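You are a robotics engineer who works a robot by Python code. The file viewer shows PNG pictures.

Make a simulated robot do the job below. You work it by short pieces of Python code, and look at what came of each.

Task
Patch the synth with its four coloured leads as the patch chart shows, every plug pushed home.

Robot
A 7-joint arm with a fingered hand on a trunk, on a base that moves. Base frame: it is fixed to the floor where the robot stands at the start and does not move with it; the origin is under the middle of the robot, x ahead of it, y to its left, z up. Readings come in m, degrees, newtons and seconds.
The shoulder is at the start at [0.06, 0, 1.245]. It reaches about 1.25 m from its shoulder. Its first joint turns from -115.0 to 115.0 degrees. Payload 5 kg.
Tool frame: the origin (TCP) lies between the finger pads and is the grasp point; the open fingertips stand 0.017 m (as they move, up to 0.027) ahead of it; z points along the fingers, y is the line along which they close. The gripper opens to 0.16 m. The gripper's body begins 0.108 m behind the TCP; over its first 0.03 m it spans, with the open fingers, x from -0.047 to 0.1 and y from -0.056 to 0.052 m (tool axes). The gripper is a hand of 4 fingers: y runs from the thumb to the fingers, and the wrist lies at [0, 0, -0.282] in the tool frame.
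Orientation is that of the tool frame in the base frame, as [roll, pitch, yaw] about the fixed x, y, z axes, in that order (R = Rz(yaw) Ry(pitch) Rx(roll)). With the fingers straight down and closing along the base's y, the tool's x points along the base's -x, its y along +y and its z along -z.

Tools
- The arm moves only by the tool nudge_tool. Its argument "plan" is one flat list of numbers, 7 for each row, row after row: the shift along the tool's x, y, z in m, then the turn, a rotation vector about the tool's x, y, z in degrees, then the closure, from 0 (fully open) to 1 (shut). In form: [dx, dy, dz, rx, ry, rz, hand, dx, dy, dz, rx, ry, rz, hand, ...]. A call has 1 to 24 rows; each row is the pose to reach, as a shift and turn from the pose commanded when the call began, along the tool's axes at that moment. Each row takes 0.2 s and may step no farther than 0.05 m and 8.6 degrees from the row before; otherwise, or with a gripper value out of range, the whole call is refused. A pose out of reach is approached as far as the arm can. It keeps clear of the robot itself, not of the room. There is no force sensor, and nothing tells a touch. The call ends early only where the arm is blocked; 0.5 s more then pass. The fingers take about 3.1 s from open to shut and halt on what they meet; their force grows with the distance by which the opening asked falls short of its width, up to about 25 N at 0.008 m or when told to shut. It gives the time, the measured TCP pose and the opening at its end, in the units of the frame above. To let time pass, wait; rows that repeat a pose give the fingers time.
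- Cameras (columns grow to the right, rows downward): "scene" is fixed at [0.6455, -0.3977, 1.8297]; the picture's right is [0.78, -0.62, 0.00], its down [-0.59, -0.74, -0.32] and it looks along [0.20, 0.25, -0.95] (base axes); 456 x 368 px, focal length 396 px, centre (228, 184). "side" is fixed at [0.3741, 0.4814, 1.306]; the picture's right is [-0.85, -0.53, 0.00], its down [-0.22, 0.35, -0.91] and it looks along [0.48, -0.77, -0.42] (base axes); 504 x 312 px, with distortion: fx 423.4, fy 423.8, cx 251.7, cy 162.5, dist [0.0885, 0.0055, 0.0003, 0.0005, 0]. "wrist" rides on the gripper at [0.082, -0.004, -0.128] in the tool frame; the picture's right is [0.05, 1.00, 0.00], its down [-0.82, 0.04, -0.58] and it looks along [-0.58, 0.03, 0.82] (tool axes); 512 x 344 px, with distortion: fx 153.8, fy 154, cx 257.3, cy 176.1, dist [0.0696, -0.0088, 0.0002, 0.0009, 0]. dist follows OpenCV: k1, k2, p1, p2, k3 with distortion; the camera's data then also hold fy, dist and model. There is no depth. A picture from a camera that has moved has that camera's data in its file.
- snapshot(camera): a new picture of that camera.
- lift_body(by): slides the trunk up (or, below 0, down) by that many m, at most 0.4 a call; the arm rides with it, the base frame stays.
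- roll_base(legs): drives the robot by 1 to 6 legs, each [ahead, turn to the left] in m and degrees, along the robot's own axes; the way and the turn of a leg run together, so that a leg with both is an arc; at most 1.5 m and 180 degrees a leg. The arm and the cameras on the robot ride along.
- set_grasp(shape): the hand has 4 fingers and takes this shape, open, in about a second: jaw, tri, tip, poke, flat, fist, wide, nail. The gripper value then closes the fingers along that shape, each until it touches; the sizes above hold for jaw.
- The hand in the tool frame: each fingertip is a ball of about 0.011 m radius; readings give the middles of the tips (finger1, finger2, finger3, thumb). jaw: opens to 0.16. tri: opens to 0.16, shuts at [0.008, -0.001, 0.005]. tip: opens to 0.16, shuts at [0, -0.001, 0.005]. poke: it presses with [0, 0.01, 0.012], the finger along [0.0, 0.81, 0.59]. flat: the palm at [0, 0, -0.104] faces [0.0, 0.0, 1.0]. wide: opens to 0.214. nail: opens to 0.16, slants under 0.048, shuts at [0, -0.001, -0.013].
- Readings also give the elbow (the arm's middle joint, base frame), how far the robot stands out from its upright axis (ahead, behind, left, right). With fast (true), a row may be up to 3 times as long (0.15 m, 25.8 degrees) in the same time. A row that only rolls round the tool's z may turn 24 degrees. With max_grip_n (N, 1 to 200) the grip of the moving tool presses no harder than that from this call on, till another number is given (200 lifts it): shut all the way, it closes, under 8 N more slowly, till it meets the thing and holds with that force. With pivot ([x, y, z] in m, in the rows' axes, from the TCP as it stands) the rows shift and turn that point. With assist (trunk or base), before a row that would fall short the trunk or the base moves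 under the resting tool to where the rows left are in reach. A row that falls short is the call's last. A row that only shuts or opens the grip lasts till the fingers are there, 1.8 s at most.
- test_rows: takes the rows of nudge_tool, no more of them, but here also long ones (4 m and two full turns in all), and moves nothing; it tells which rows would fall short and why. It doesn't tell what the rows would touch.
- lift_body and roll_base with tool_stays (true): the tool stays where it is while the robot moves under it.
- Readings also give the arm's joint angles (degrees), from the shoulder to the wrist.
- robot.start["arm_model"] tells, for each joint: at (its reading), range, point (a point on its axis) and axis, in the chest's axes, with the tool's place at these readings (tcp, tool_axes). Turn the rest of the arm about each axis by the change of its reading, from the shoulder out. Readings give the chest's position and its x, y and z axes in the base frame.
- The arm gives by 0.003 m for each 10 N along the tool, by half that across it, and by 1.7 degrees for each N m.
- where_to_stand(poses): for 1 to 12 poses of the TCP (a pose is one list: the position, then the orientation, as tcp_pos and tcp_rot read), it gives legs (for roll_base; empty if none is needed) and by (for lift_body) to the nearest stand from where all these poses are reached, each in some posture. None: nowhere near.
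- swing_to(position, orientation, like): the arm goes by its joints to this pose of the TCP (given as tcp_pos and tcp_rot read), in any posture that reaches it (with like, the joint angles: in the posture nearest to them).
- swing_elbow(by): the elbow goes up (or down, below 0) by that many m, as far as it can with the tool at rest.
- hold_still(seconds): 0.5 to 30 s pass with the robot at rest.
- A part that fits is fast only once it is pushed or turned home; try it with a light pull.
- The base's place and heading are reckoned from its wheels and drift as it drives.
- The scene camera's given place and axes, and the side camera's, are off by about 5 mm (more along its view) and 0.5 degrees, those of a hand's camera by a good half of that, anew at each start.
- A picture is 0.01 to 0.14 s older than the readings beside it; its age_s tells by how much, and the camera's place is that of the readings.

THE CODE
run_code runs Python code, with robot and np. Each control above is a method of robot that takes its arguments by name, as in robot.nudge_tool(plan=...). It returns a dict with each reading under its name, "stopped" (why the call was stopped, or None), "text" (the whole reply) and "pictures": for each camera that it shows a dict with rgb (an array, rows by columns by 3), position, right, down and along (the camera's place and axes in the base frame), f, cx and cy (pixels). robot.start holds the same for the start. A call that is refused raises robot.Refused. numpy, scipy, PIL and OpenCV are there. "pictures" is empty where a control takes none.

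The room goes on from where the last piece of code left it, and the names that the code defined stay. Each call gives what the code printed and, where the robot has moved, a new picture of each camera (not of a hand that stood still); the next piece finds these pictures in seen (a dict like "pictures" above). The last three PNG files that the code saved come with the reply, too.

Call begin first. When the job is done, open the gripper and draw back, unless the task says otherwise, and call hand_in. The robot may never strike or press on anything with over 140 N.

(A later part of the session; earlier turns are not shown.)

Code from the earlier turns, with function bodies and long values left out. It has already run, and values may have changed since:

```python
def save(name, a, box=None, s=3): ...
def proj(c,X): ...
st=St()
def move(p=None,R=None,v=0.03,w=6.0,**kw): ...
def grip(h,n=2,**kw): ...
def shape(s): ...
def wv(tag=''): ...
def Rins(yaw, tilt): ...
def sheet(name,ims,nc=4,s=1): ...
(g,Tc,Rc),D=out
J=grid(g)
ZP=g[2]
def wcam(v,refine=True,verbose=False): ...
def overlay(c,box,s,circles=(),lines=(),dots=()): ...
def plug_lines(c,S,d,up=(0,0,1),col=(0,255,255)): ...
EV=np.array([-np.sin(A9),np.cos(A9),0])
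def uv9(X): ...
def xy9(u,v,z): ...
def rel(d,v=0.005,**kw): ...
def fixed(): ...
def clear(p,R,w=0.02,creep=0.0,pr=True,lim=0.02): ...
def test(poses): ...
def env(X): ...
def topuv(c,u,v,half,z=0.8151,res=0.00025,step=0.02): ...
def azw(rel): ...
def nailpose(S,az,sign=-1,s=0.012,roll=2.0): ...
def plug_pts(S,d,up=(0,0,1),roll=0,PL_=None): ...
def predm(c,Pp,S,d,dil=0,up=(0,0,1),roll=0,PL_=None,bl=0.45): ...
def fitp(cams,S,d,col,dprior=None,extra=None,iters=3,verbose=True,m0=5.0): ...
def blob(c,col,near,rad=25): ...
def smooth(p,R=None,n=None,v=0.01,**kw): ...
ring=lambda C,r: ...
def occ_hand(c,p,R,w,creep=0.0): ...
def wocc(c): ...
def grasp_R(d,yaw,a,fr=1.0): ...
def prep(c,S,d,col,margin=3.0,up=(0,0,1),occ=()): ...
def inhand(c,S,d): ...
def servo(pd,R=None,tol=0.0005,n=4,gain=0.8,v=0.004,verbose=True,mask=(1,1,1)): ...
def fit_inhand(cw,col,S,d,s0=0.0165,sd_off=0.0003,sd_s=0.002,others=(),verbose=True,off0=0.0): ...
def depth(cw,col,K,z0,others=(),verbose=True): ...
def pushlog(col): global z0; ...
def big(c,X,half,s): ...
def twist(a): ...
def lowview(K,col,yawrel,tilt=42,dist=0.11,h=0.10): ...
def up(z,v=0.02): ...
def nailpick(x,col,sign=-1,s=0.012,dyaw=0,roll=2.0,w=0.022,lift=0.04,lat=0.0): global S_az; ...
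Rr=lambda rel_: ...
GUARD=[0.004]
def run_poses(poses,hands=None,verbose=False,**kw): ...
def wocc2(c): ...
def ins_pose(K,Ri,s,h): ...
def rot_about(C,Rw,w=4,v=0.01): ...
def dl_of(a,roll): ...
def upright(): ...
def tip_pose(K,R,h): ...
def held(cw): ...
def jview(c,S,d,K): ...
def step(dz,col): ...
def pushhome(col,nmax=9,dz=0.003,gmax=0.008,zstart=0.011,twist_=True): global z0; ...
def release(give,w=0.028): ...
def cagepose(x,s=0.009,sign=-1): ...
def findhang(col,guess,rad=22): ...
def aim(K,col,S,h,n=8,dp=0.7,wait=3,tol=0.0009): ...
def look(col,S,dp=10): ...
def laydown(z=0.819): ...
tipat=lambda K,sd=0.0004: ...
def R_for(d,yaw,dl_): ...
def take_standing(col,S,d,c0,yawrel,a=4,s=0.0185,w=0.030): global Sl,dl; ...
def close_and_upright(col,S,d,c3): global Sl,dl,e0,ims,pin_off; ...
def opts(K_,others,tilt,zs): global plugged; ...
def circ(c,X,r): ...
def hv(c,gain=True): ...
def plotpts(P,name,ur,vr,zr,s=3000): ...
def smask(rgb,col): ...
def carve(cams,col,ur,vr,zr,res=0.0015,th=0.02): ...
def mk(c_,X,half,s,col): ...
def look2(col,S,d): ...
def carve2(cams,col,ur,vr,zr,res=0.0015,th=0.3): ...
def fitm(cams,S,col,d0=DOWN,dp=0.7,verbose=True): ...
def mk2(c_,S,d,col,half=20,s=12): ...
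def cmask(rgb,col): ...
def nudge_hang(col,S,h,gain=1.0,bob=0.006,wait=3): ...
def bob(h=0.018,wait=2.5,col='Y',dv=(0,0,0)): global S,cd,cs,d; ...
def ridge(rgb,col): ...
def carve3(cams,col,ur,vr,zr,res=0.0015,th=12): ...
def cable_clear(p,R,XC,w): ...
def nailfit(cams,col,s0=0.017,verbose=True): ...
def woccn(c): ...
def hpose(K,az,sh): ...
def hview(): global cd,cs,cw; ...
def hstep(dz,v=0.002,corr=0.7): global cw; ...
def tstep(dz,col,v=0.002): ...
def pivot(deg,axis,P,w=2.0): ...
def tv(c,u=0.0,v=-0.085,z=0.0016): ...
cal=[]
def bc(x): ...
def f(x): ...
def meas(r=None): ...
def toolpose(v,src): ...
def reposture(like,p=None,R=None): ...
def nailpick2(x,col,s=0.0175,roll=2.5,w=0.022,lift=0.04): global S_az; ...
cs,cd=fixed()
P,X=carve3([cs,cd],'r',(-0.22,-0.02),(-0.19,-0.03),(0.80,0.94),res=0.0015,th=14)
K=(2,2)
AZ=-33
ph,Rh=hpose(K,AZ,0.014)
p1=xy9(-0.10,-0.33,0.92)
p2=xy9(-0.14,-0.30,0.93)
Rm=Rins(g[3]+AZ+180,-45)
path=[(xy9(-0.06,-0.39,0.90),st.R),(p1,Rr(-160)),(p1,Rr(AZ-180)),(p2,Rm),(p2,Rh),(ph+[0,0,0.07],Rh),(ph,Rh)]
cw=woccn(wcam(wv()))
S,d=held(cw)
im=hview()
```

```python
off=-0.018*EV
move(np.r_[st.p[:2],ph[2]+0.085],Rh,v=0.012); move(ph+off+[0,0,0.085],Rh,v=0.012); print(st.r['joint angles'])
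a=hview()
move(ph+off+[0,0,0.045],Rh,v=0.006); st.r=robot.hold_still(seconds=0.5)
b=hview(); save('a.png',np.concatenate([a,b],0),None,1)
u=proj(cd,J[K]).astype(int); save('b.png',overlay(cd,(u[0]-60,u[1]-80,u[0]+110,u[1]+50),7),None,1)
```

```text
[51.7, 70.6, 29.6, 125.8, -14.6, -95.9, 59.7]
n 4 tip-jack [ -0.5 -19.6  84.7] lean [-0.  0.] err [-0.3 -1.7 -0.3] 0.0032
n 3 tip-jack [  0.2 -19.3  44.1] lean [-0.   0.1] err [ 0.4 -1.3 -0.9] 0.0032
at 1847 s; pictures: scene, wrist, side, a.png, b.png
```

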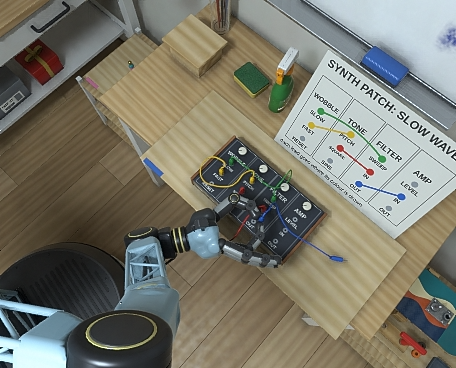

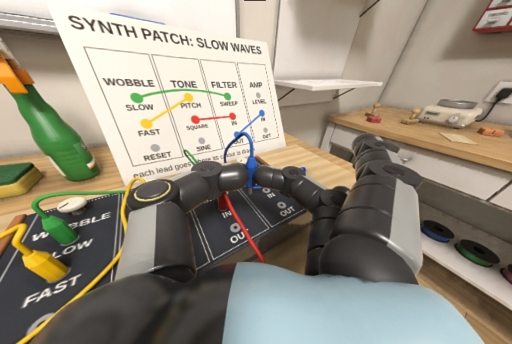

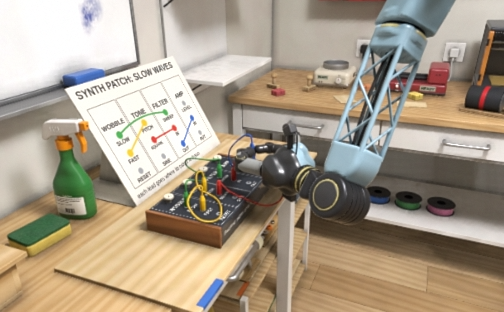

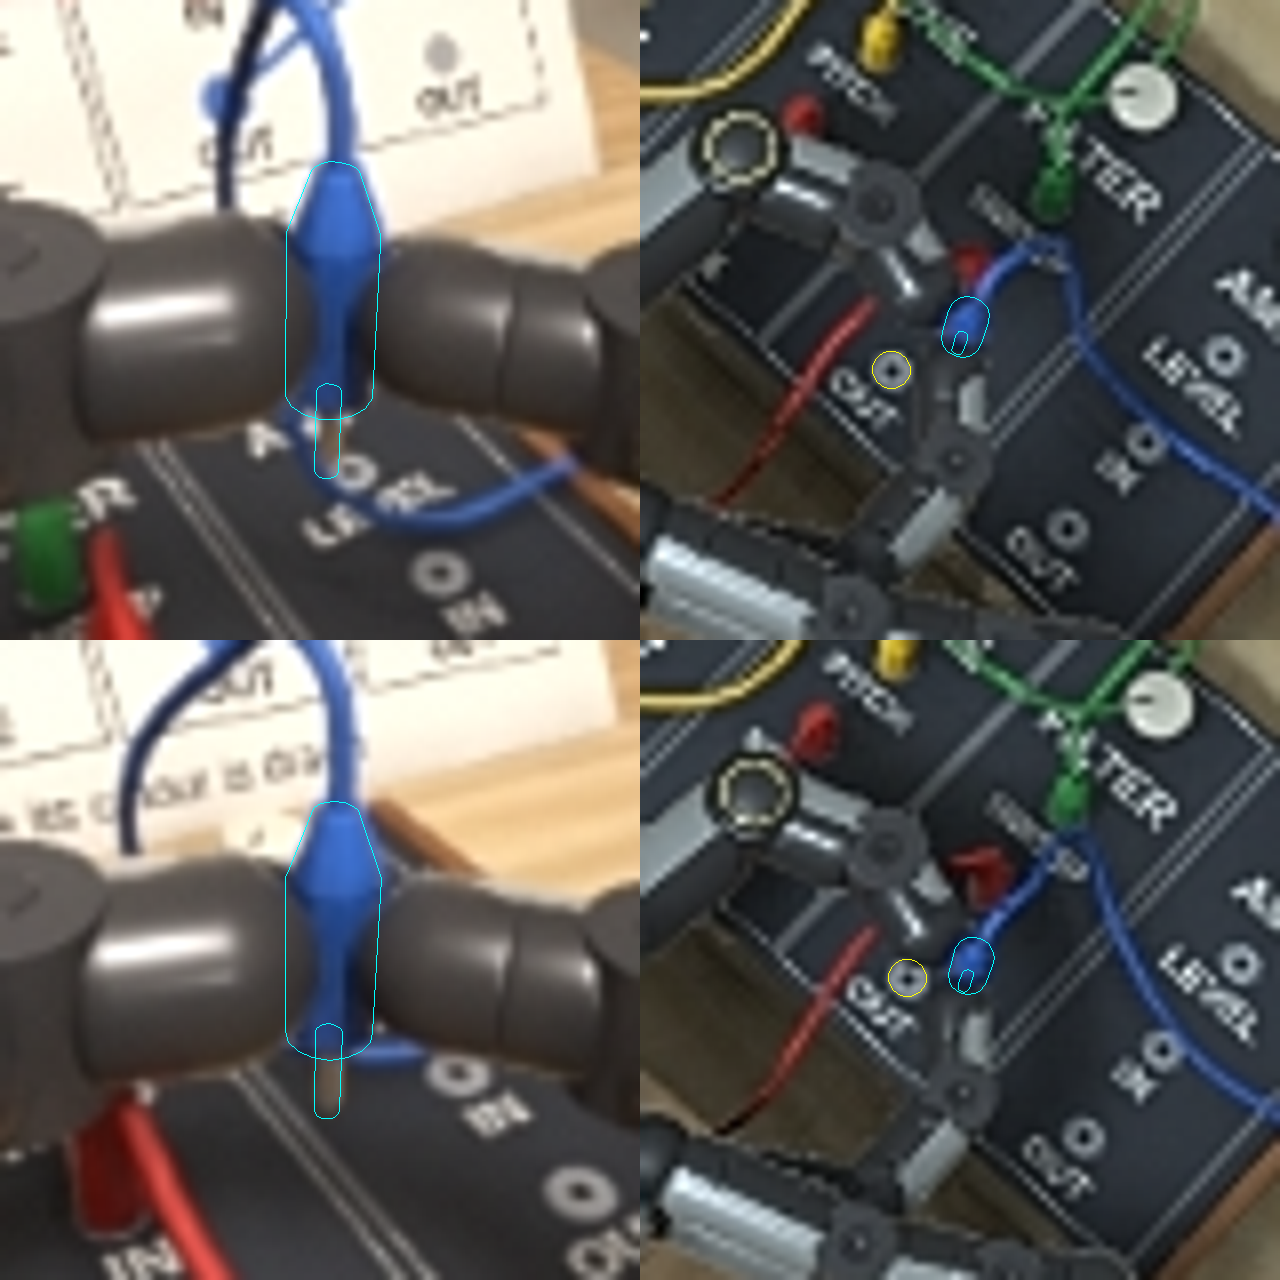

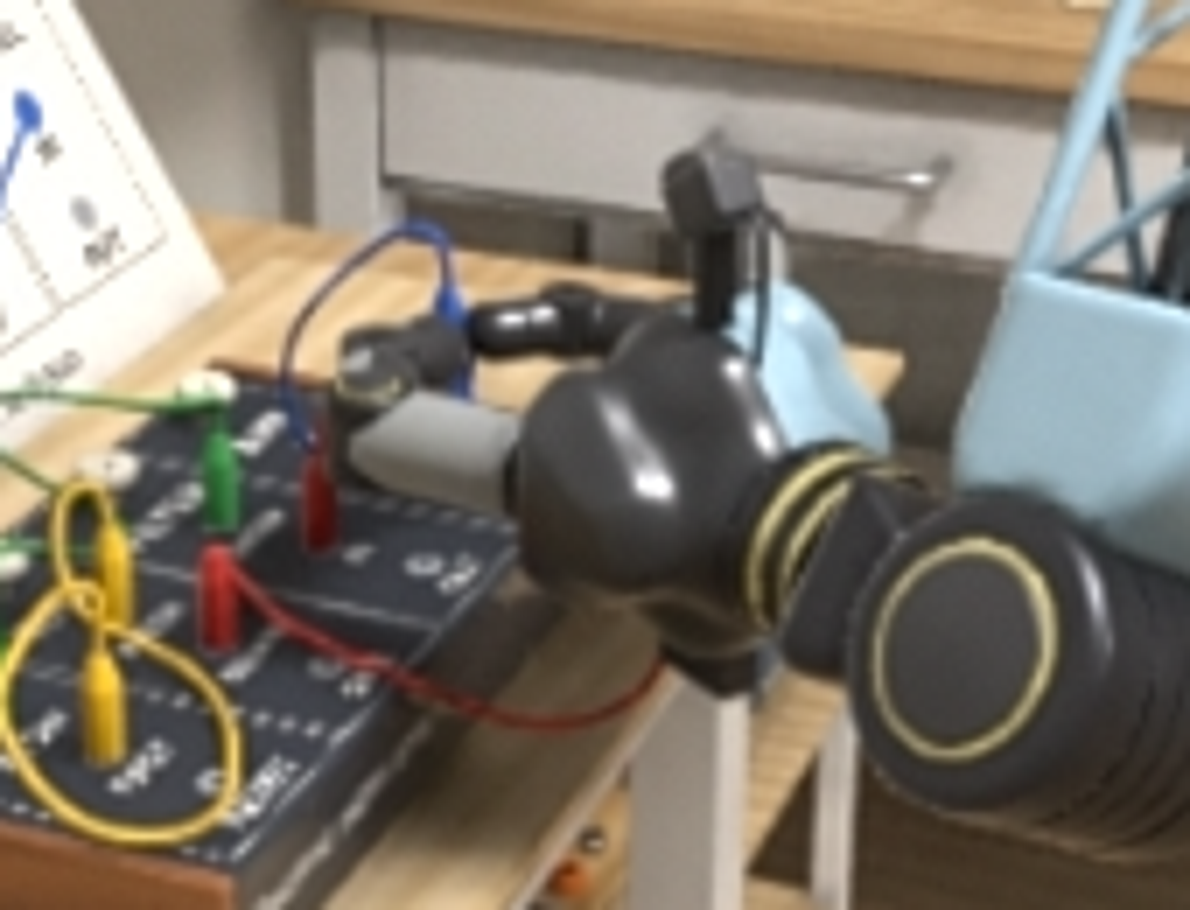

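```python
GUARD[0]=None
move(ph+off+[0,0,0.014],Rh,v=0.005); st.r=robot.hold_still(seconds=0.5)
a=hview()
move(ph+[0,0,0.011],Rh,v=0.004); st.r=robot.hold_still(seconds=0.5)
b=hview(); save('a.png',np.concatenate([a,b],0),None,1)
u=proj(cd,J[K]).astype(int); save('b.png',overlay(cd,(u[0]-60,u[1]-80,u[0]+110,u[1]+50),7),None,1)
```

```text
n 0 tip-jack [  0.4 -18.4  13.9] lean [-0.1  0. ] err [ 0.5 -0.3 -0.1] 0.0032
n 2 tip-jack [-0.8 -2.1 11.5] lean [-0.1  0.1] err [-0.5 -2.1  0.5] 0.0032
at 1856 s; pictures: scene, wrist, side, a.png, b.png
```

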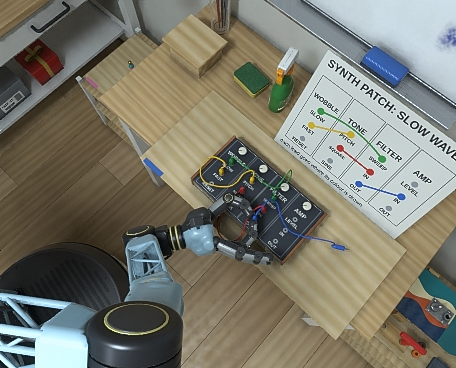

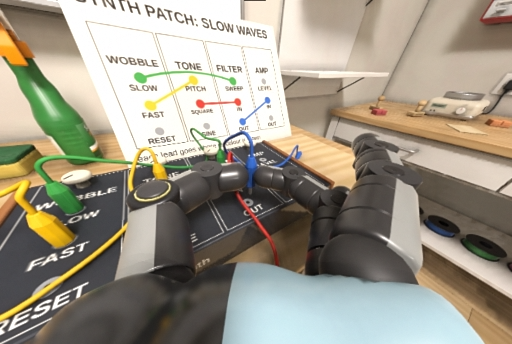

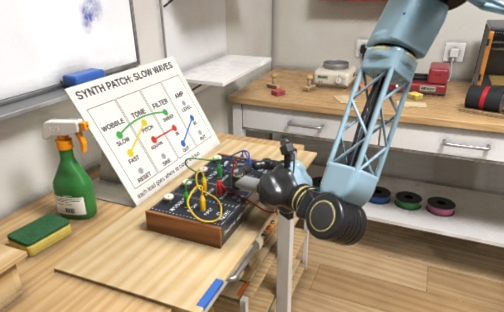

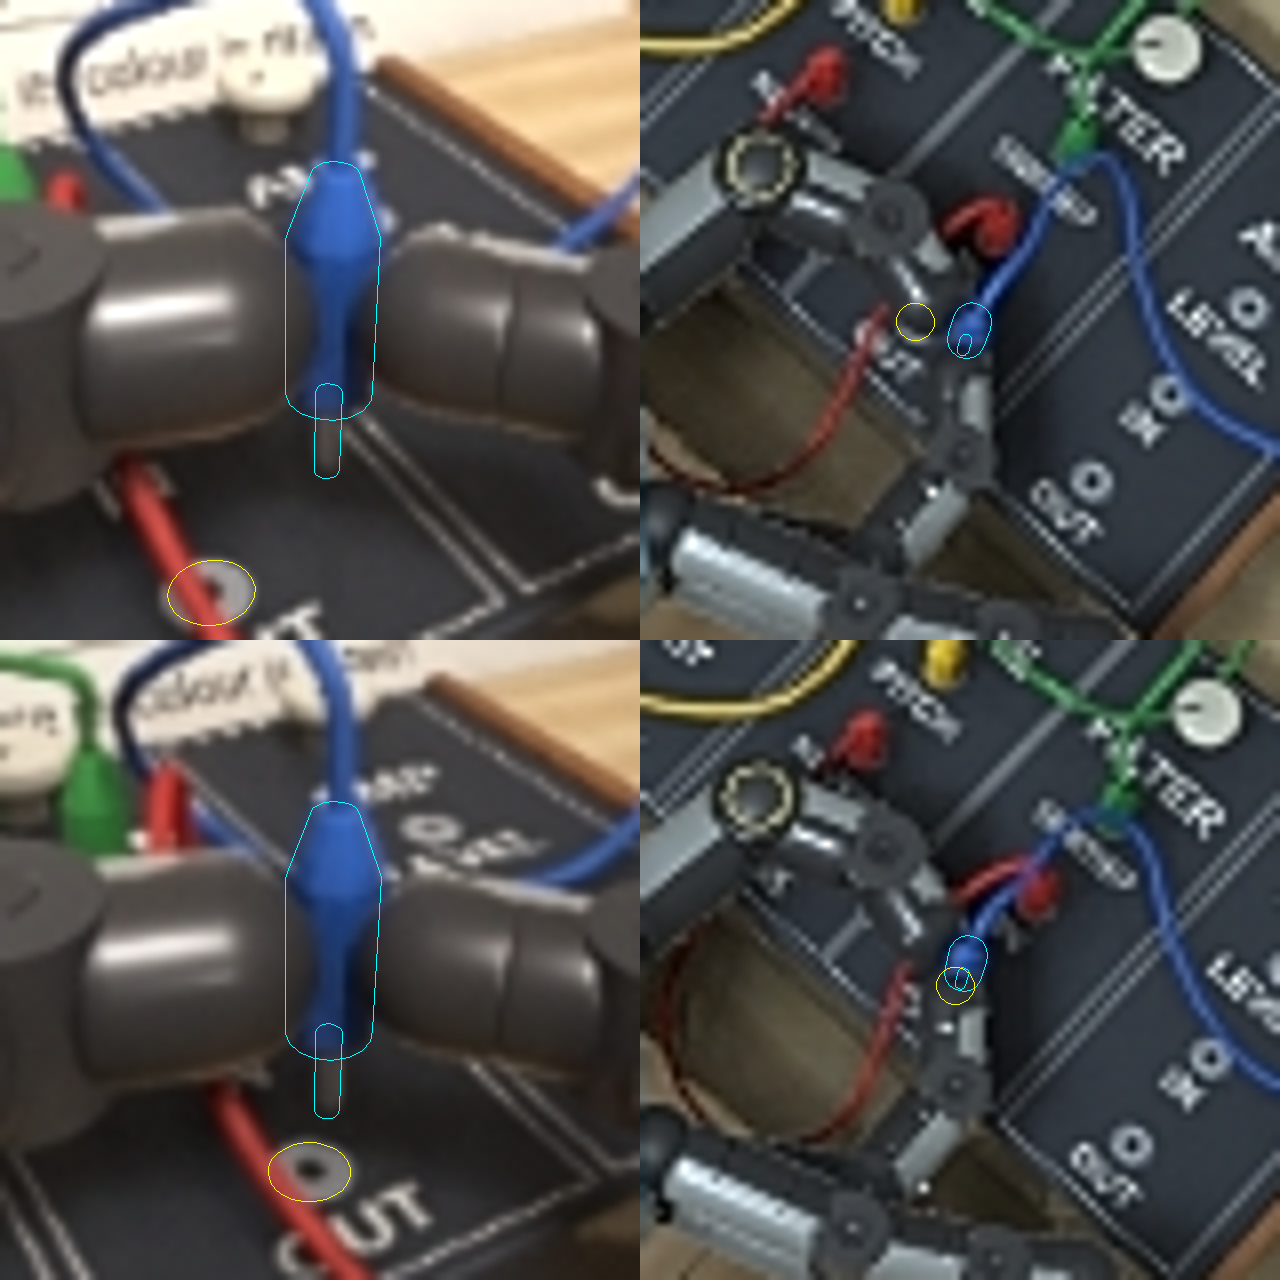

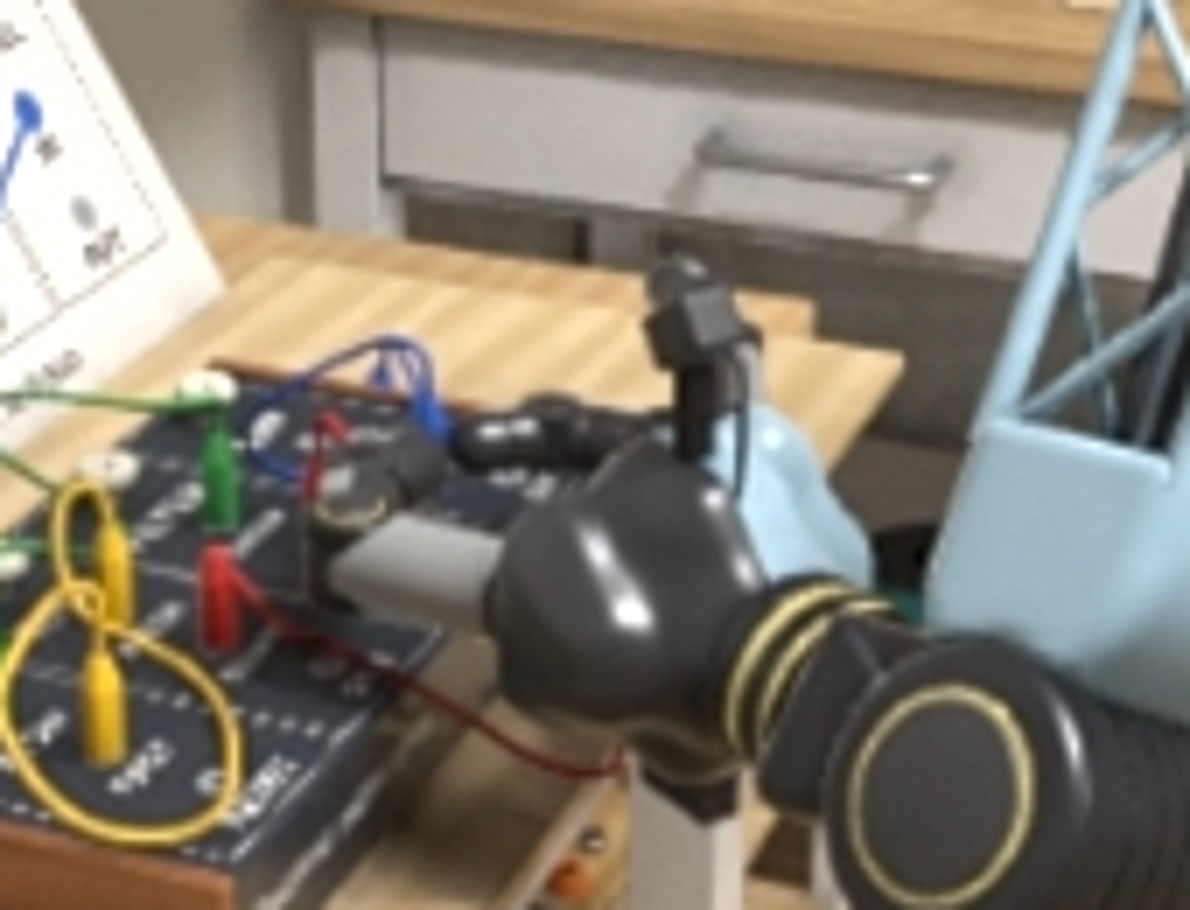

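```python
S,d=held(cw); p_,R_=cw['tool']
S2,d2=fitp([cw,cs],S,d,'b',dprior=(d,3)); print('in hand',(R_.T@(S2-p_)*1000).round(2),(R_.T@d2).round(3))
hoff=0; e0=cw['tool'][0]-st.p; ims=[]
hstep(0.004,corr=1.0); hstep(0.004,corr=0.8); hstep(0.0015,corr=0.8)
sheet('a.png',ims,3,1)
```

```text
b S [ 0.839  -0.2562  0.8811] uv [-0.0758 -0.1483  0.8811] d [ 0.0036  0.1103 -0.9939] dil [-0.06  0.52] rms 0.134
in hand [-16.28  -4.83  -3.63] [-0.994 -0.103 -0.044]
n 0 rigid tip [1.2 1.5 6. ] give [ 0.9  1.6 -1.6] 0.0032 [-0.0302, 0.1006, 0.0018]
n 1 rigid tip [-1.3  0.2  2.6] give [-0.6  1.3 -0.9] 0.0032 [-0.0302, 0.1006, 0.0018]
n 1 rigid tip [ 0.4 -0.   1.6] give [ 0.1  1.4 -0.4] 0.0032 [-0.0302, 0.1006, 0.0018]
at 1865 s; pictures: scene, wrist, side, a.png
```

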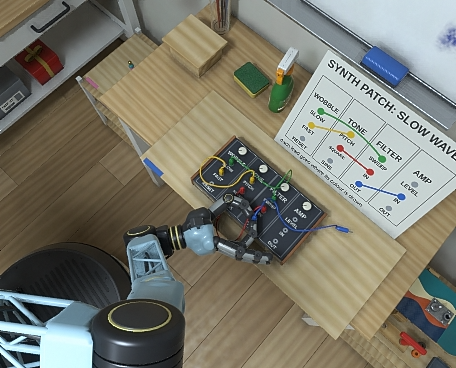

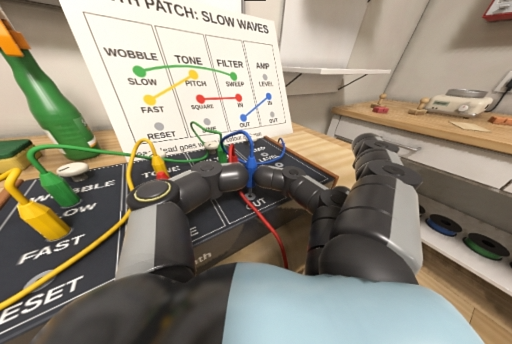

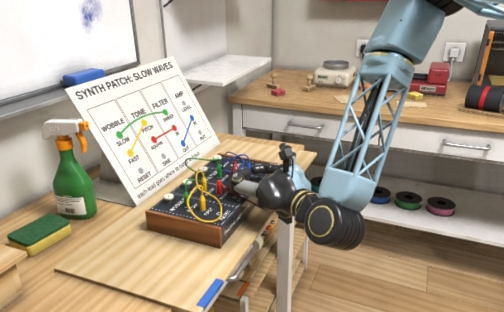

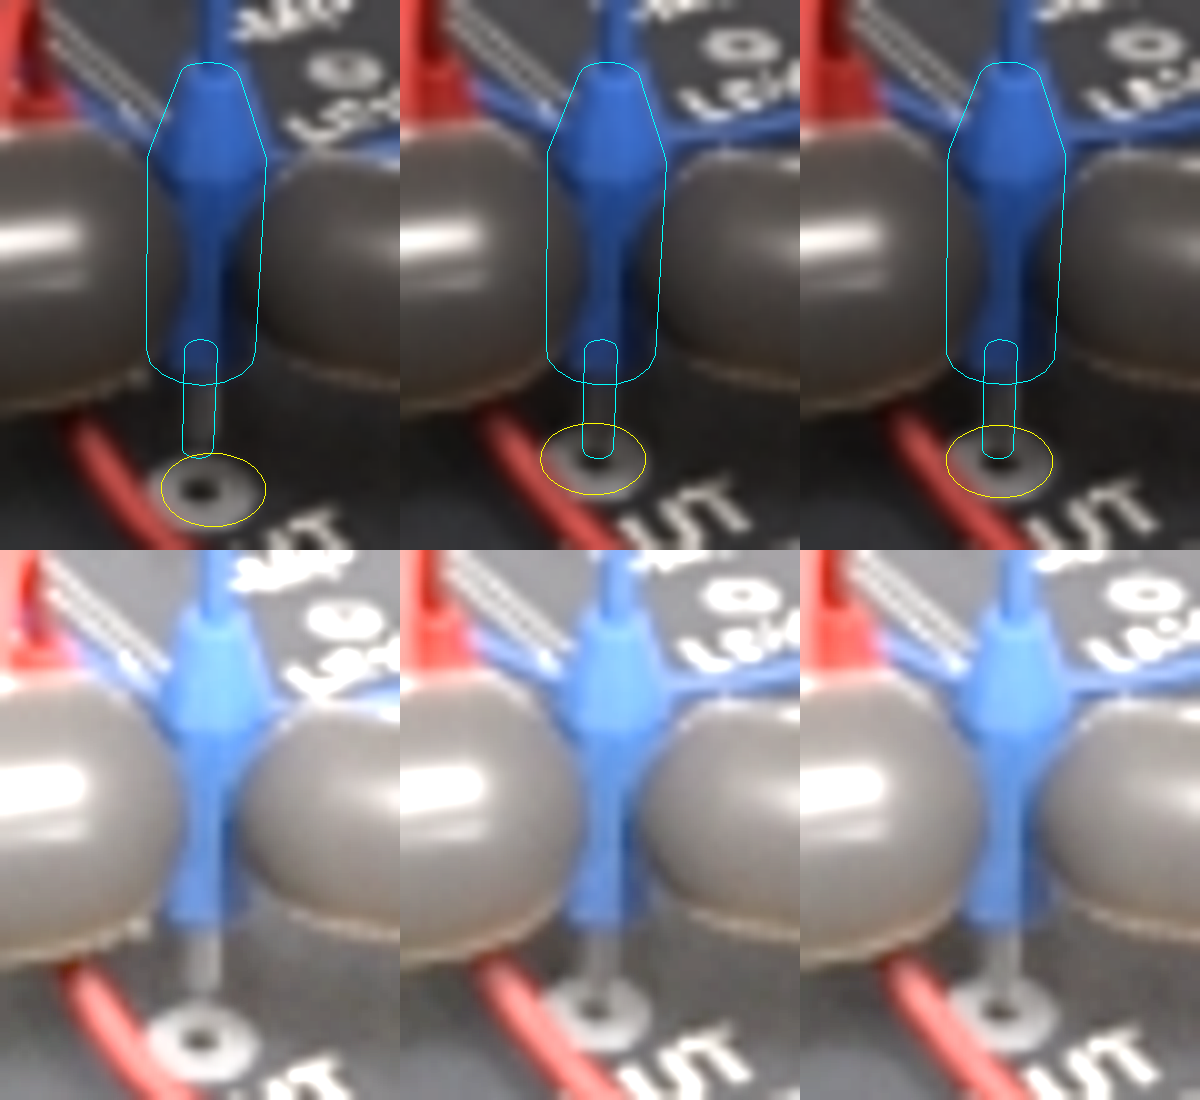

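```python
ims=[]
grip(1.0,2,max_grip_n=18); hstep(0.0,corr=0.0)
e0=cw['tool'][0]-st.p
hstep(0.002,corr=0.0); hstep(0.002,corr=0.0)
sheet('a.png',ims,3,1)
```

```text
n 1 rigid tip [ 0.3 -0.1  1.7] give [ 0.   1.3 -0.4] 0.0011 [-0.03, 0.0947, 0.0051]
n 1 rigid tip [ 0.6 -0.1 -0.8] give [ 0.2  0.  -0.4] 0.0011 [-0.03, 0.0947, 0.0051]
n 2 rigid tip [ 0.9 -0.4 -3.4] give [ 0.7 -0.3 -1. ] 0.0011 [-0.03, 0.0947, 0.0051]
at 1870 s; pictures: scene, wrist, side, a.png
```

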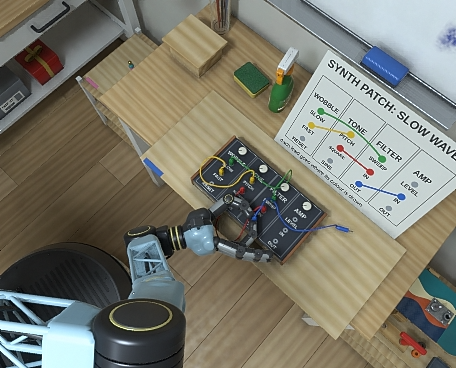

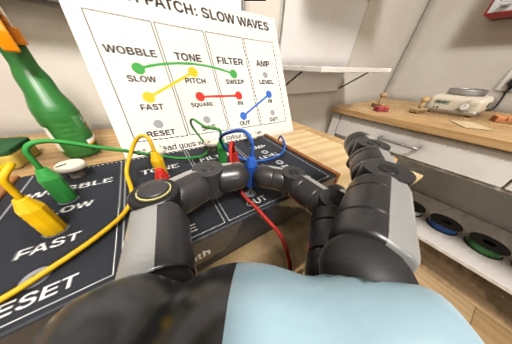

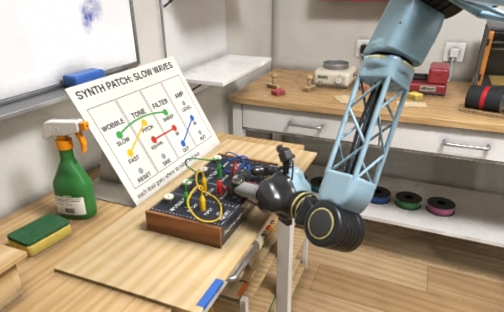

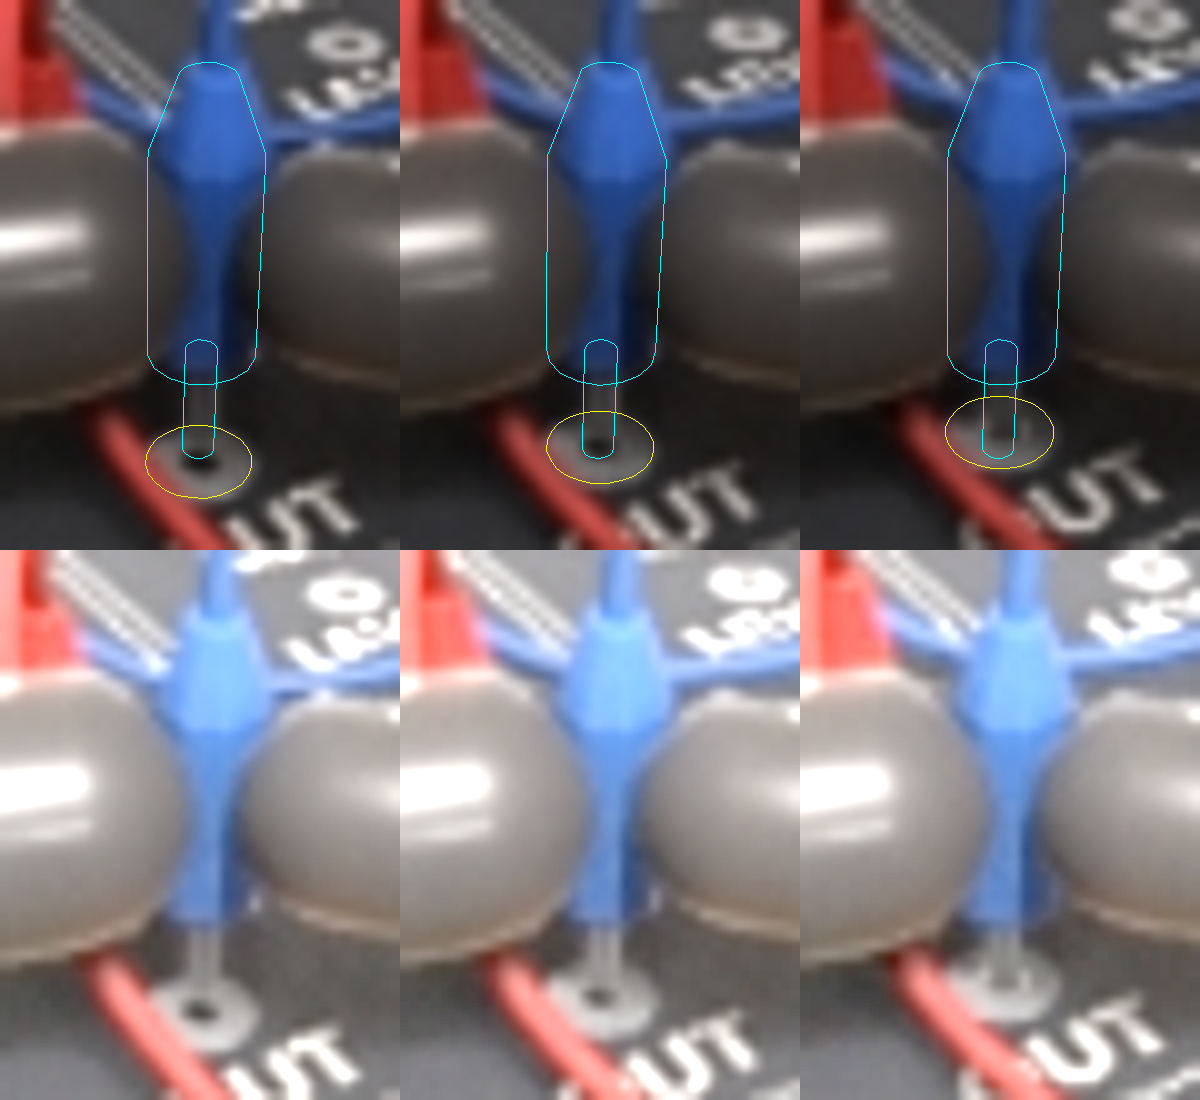

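```python
ims=[]
e0=cw['tool'][0]-st.p
hstep(0.002,corr=0.0); hstep(0.002,corr=0.0)
sheet('a.png',ims,3,1)
```

```text
n 2 rigid tip [-0.3  0.1 -4.3] give [-1.3  0.4  1. ] 0.0008 [-0.03, 0.0947, 0.0051]
n 2 rigid tip [ 0.2  0.1 -5.8] give [-0.8  0.4  1.6] 0.0008 [-0.03, 0.0947, 0.0051]
at 1872 s; pictures: scene, wrist, side, a.png
```

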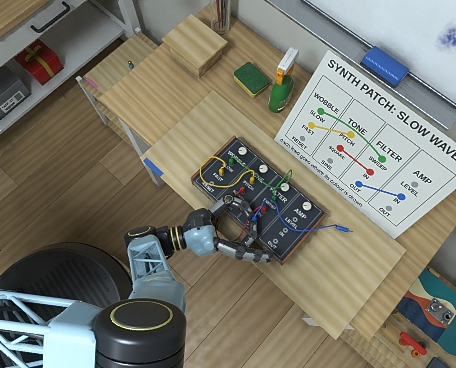

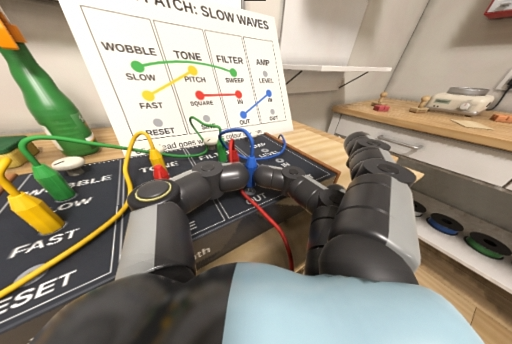

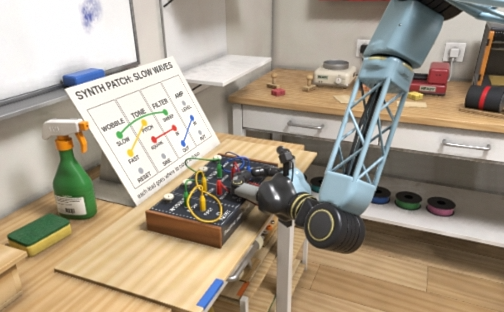

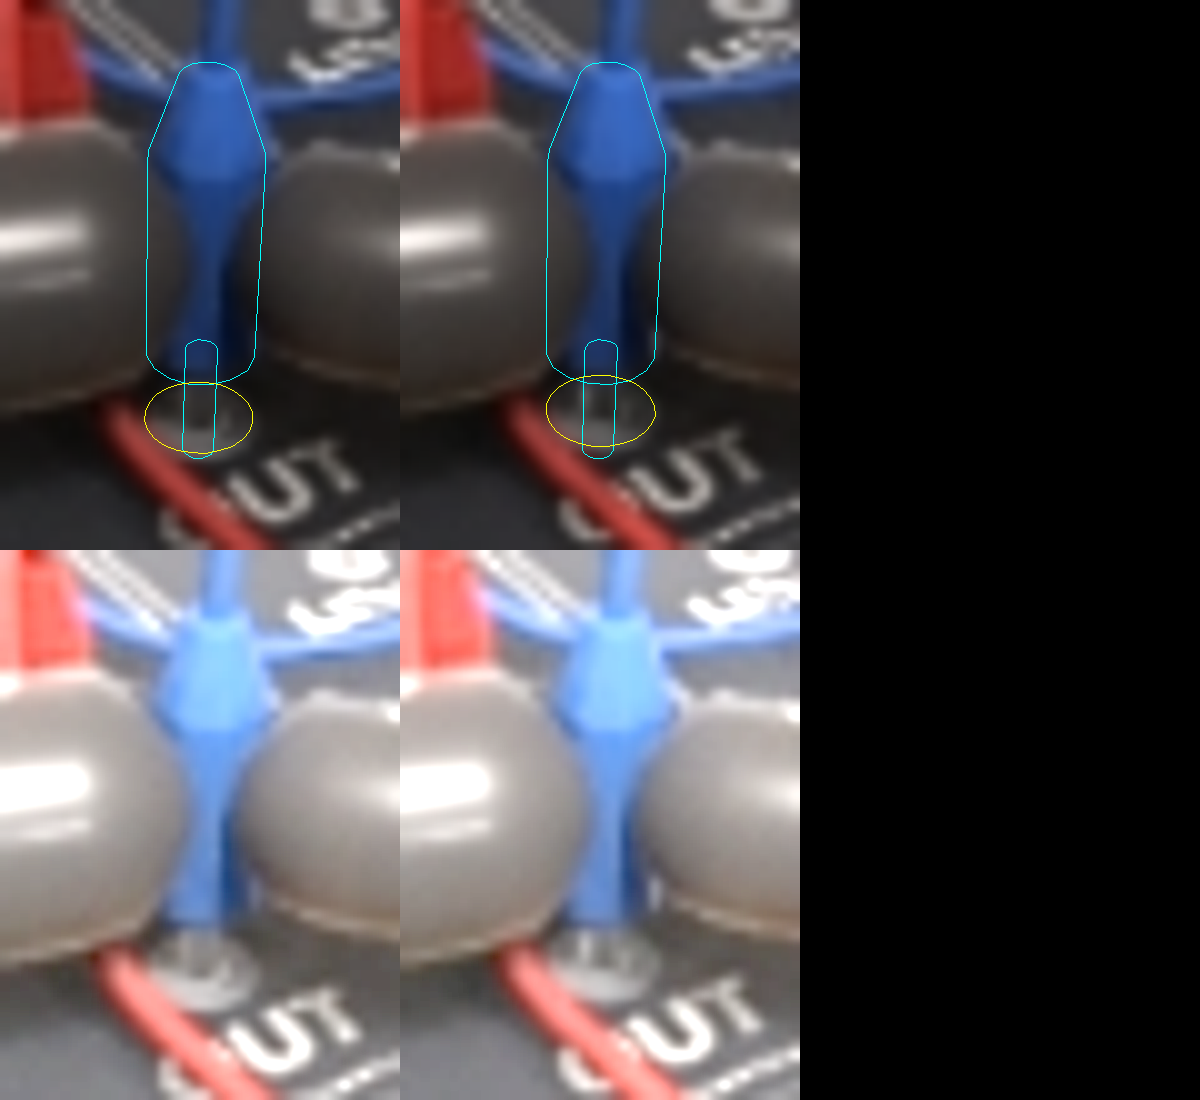

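```python
ims=[]
hstep(0.002,corr=0.0); hstep(0.002,corr=0.0)
sheet('a.png',ims,2,1)
```

```text
n 1 rigid tip [-0.3  0.6 -7.4] give [-1.4  0.8  2. ] 0.0008 [-0.03, 0.0947, 0.0051]
n 2 rigid tip [ 0.9 -0.4 -9.4] give [-0.   0.1  1.9] 0.0008 [-0.03, 0.0947, 0.0051]
at 1875 s; pictures: scene, wrist, side, a.png
```

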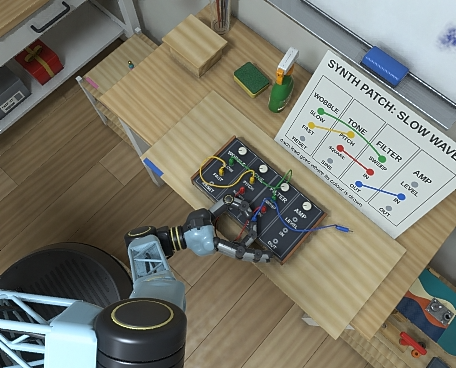

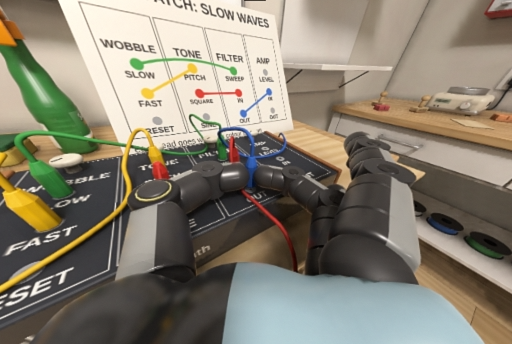

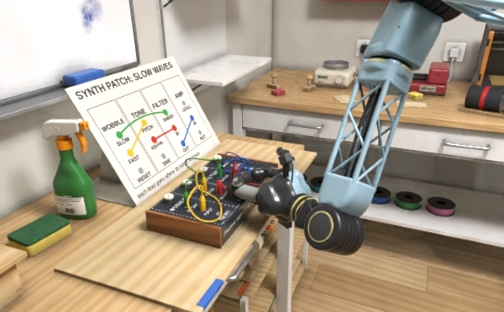

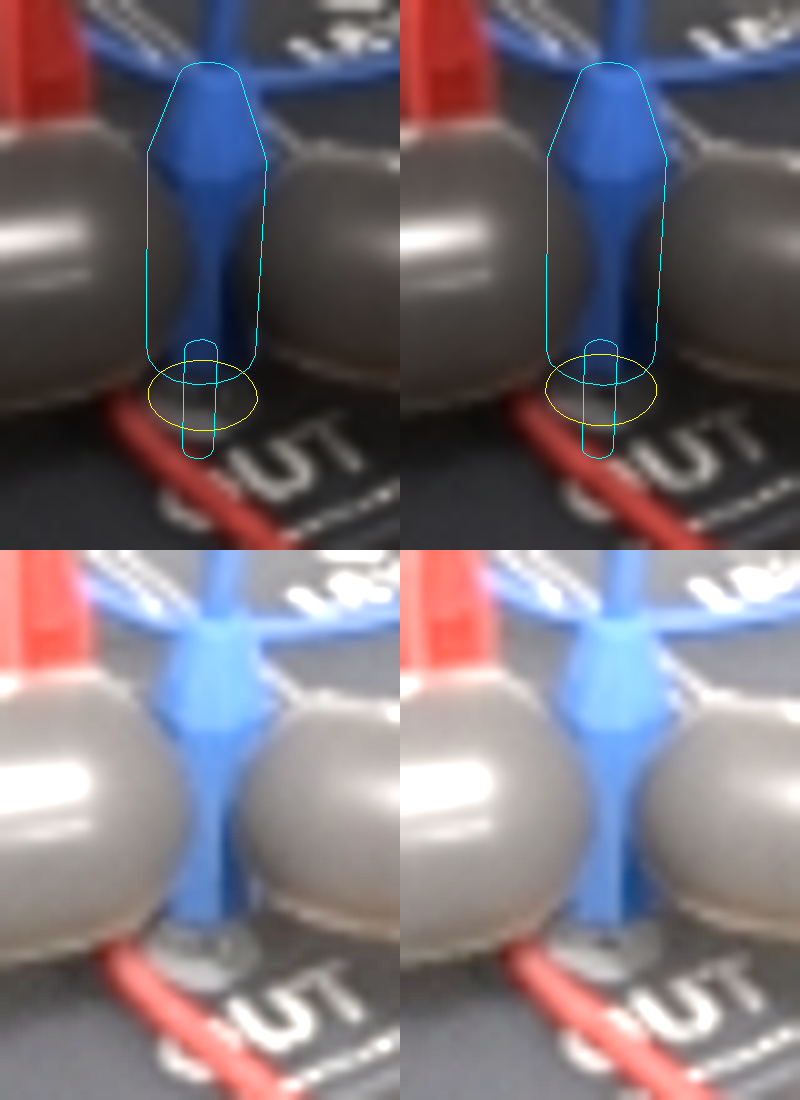

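```python
rel([0,0,0.0013],0.003); grip(1-0.020/0.16,2,max_grip_n=200); print(st.r['gripper_width'])
a=wcam(wv())
rel([0,0,0.012],0.004); rel(st.R@[0,0,-0.02]+[0,0,0.02],0.005); b=wcam(wv())
rel(st.R@[0,0,-0.02]+[0,0,0.06],0.01); GUARD[0]=0.004
rel(st.R@[0,0,-0.02]+[0,0,0.04],0.015); st.r=robot.hold_still(seconds=0.6)
cw=wcam(wv()); cs,cd=fixed()
S,d=depth(b,'b',K,0.006); print((S[2]-ZP)*1000)
sheet('a.png',[overlay(c,(210,130,300,250),6) for c in (a,b)],2,1)
save('b.png',topuv(cs,-0.03,-0.25,0.17,res=0.0003),None,1)
```

```text
0.0215
10.632709700676424
at 1883 s; pictures: scene, wrist, side, a.png, b.png
```

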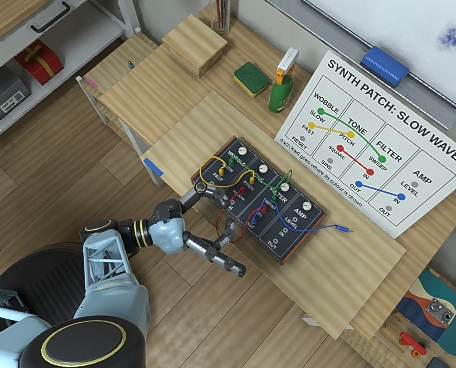

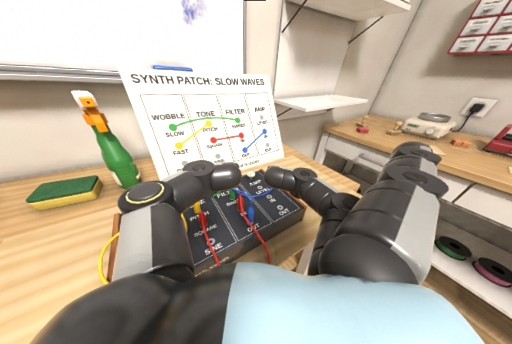

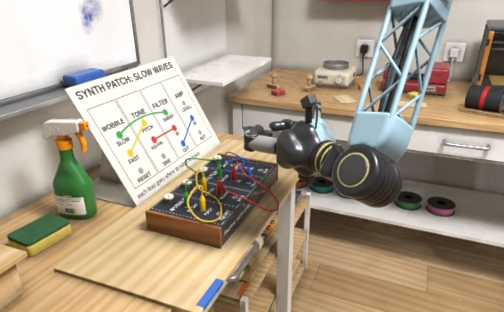

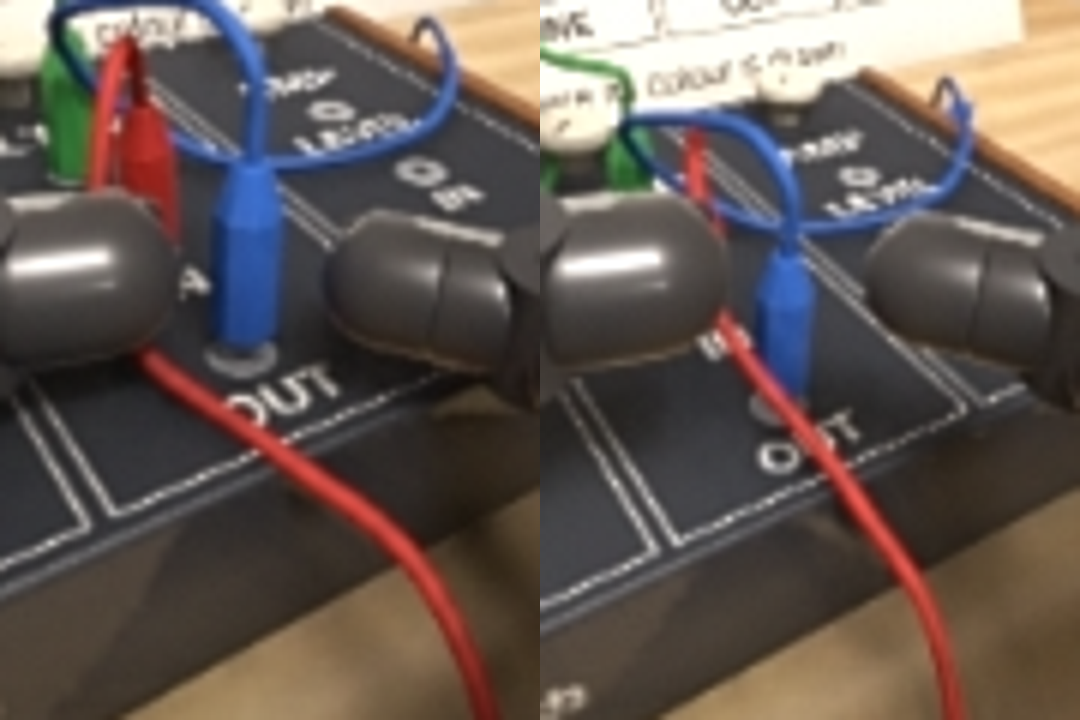

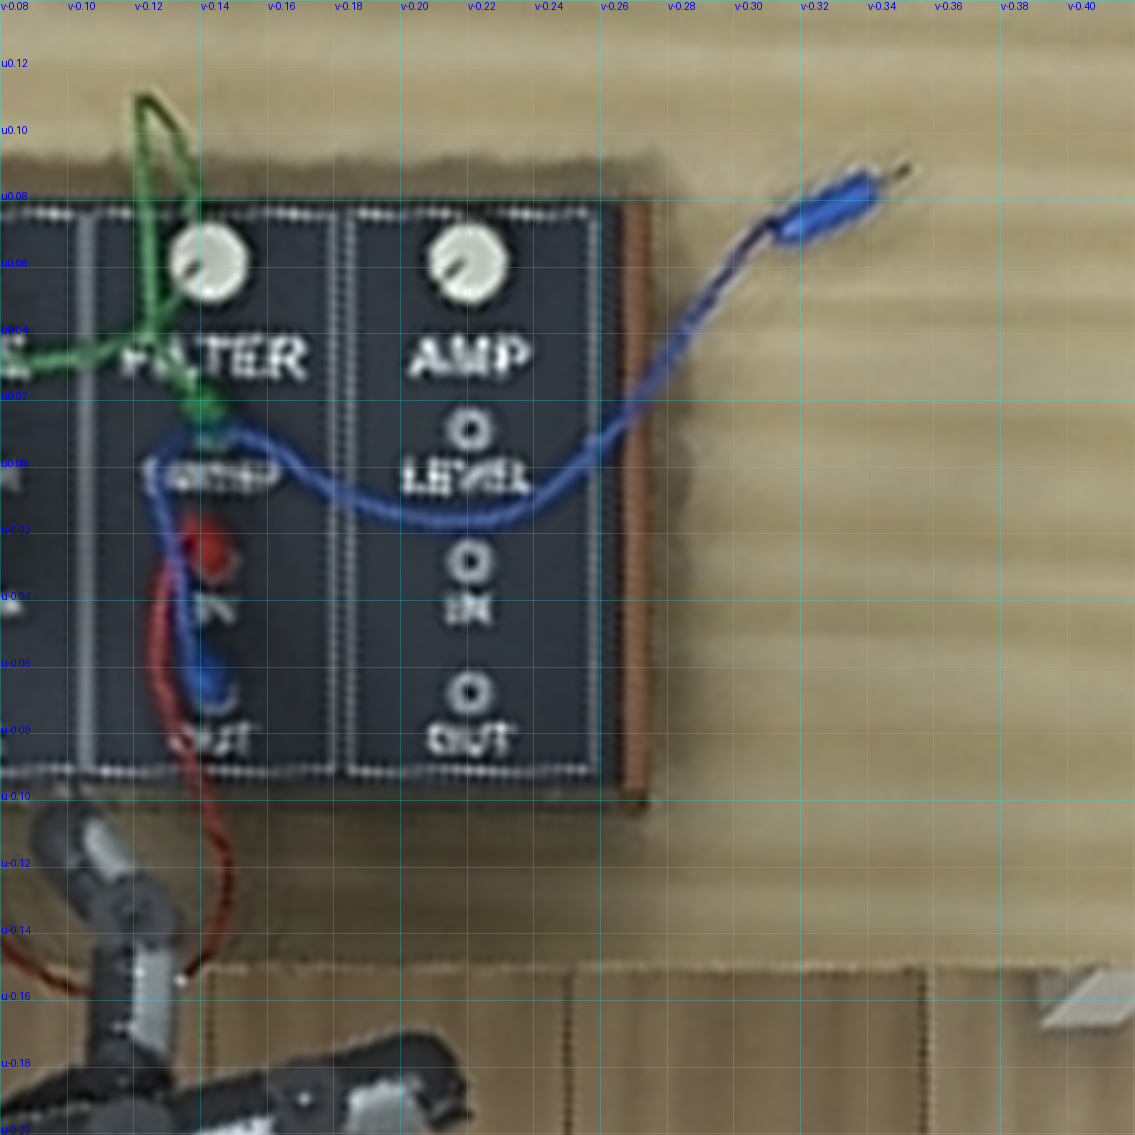

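```python
cwl=cw
pm=xy9(-0.13,-0.16,1.04)
path=[(pm,st.R),(pm,Rins(g[3]+AZ+180,-45)),(pm,Rr(AZ+180)),(pm,Rr(-150)),(pm,Rr(-90)),(pm,Rr(-30)),(pm,Rr(25))]
print(test(path))
for pp,RR in path:
    ok=move(pp,RR,v=0.025,w=6)
    if ok is False: break
print(st.r['joint angles'])
shape('tip'); grip(1-0.026/0.16,2,max_grip_n=200)
move(xy9(-0.085,-0.15,0.99),Rr(25)); st.r=robot.hold_still(seconds=0.6); cw=wcam(wv()); print(cw['n'])
P,X=carve3([cs,cd,cw,cwl],'r',(-0.20,-0.02),(-0.19,-0.10),(0.82,0.93),res=0.0012,th=12)
plotpts(P,'a.png',(-0.20,0.0),(-0.22,-0.06),(0.82,0.93),s=3500)
save('b.png',cw['rgb'],(150,20,370,200),5)
```

```text
every row is in reach
fingertips at the last pose, as now bent (base frame): [[0.695, -0.186, 1.055], [0.777, -0.257, 1.052], [0.745, -0.153, 1.055], [0.801, -0.293, 1.054]]
[38.1, 36.1, 18.2, 102.3, -15.6, 44.1, -135.4]
4
at 1906 s; pictures: scene, wrist, side, a.png, b.png
```

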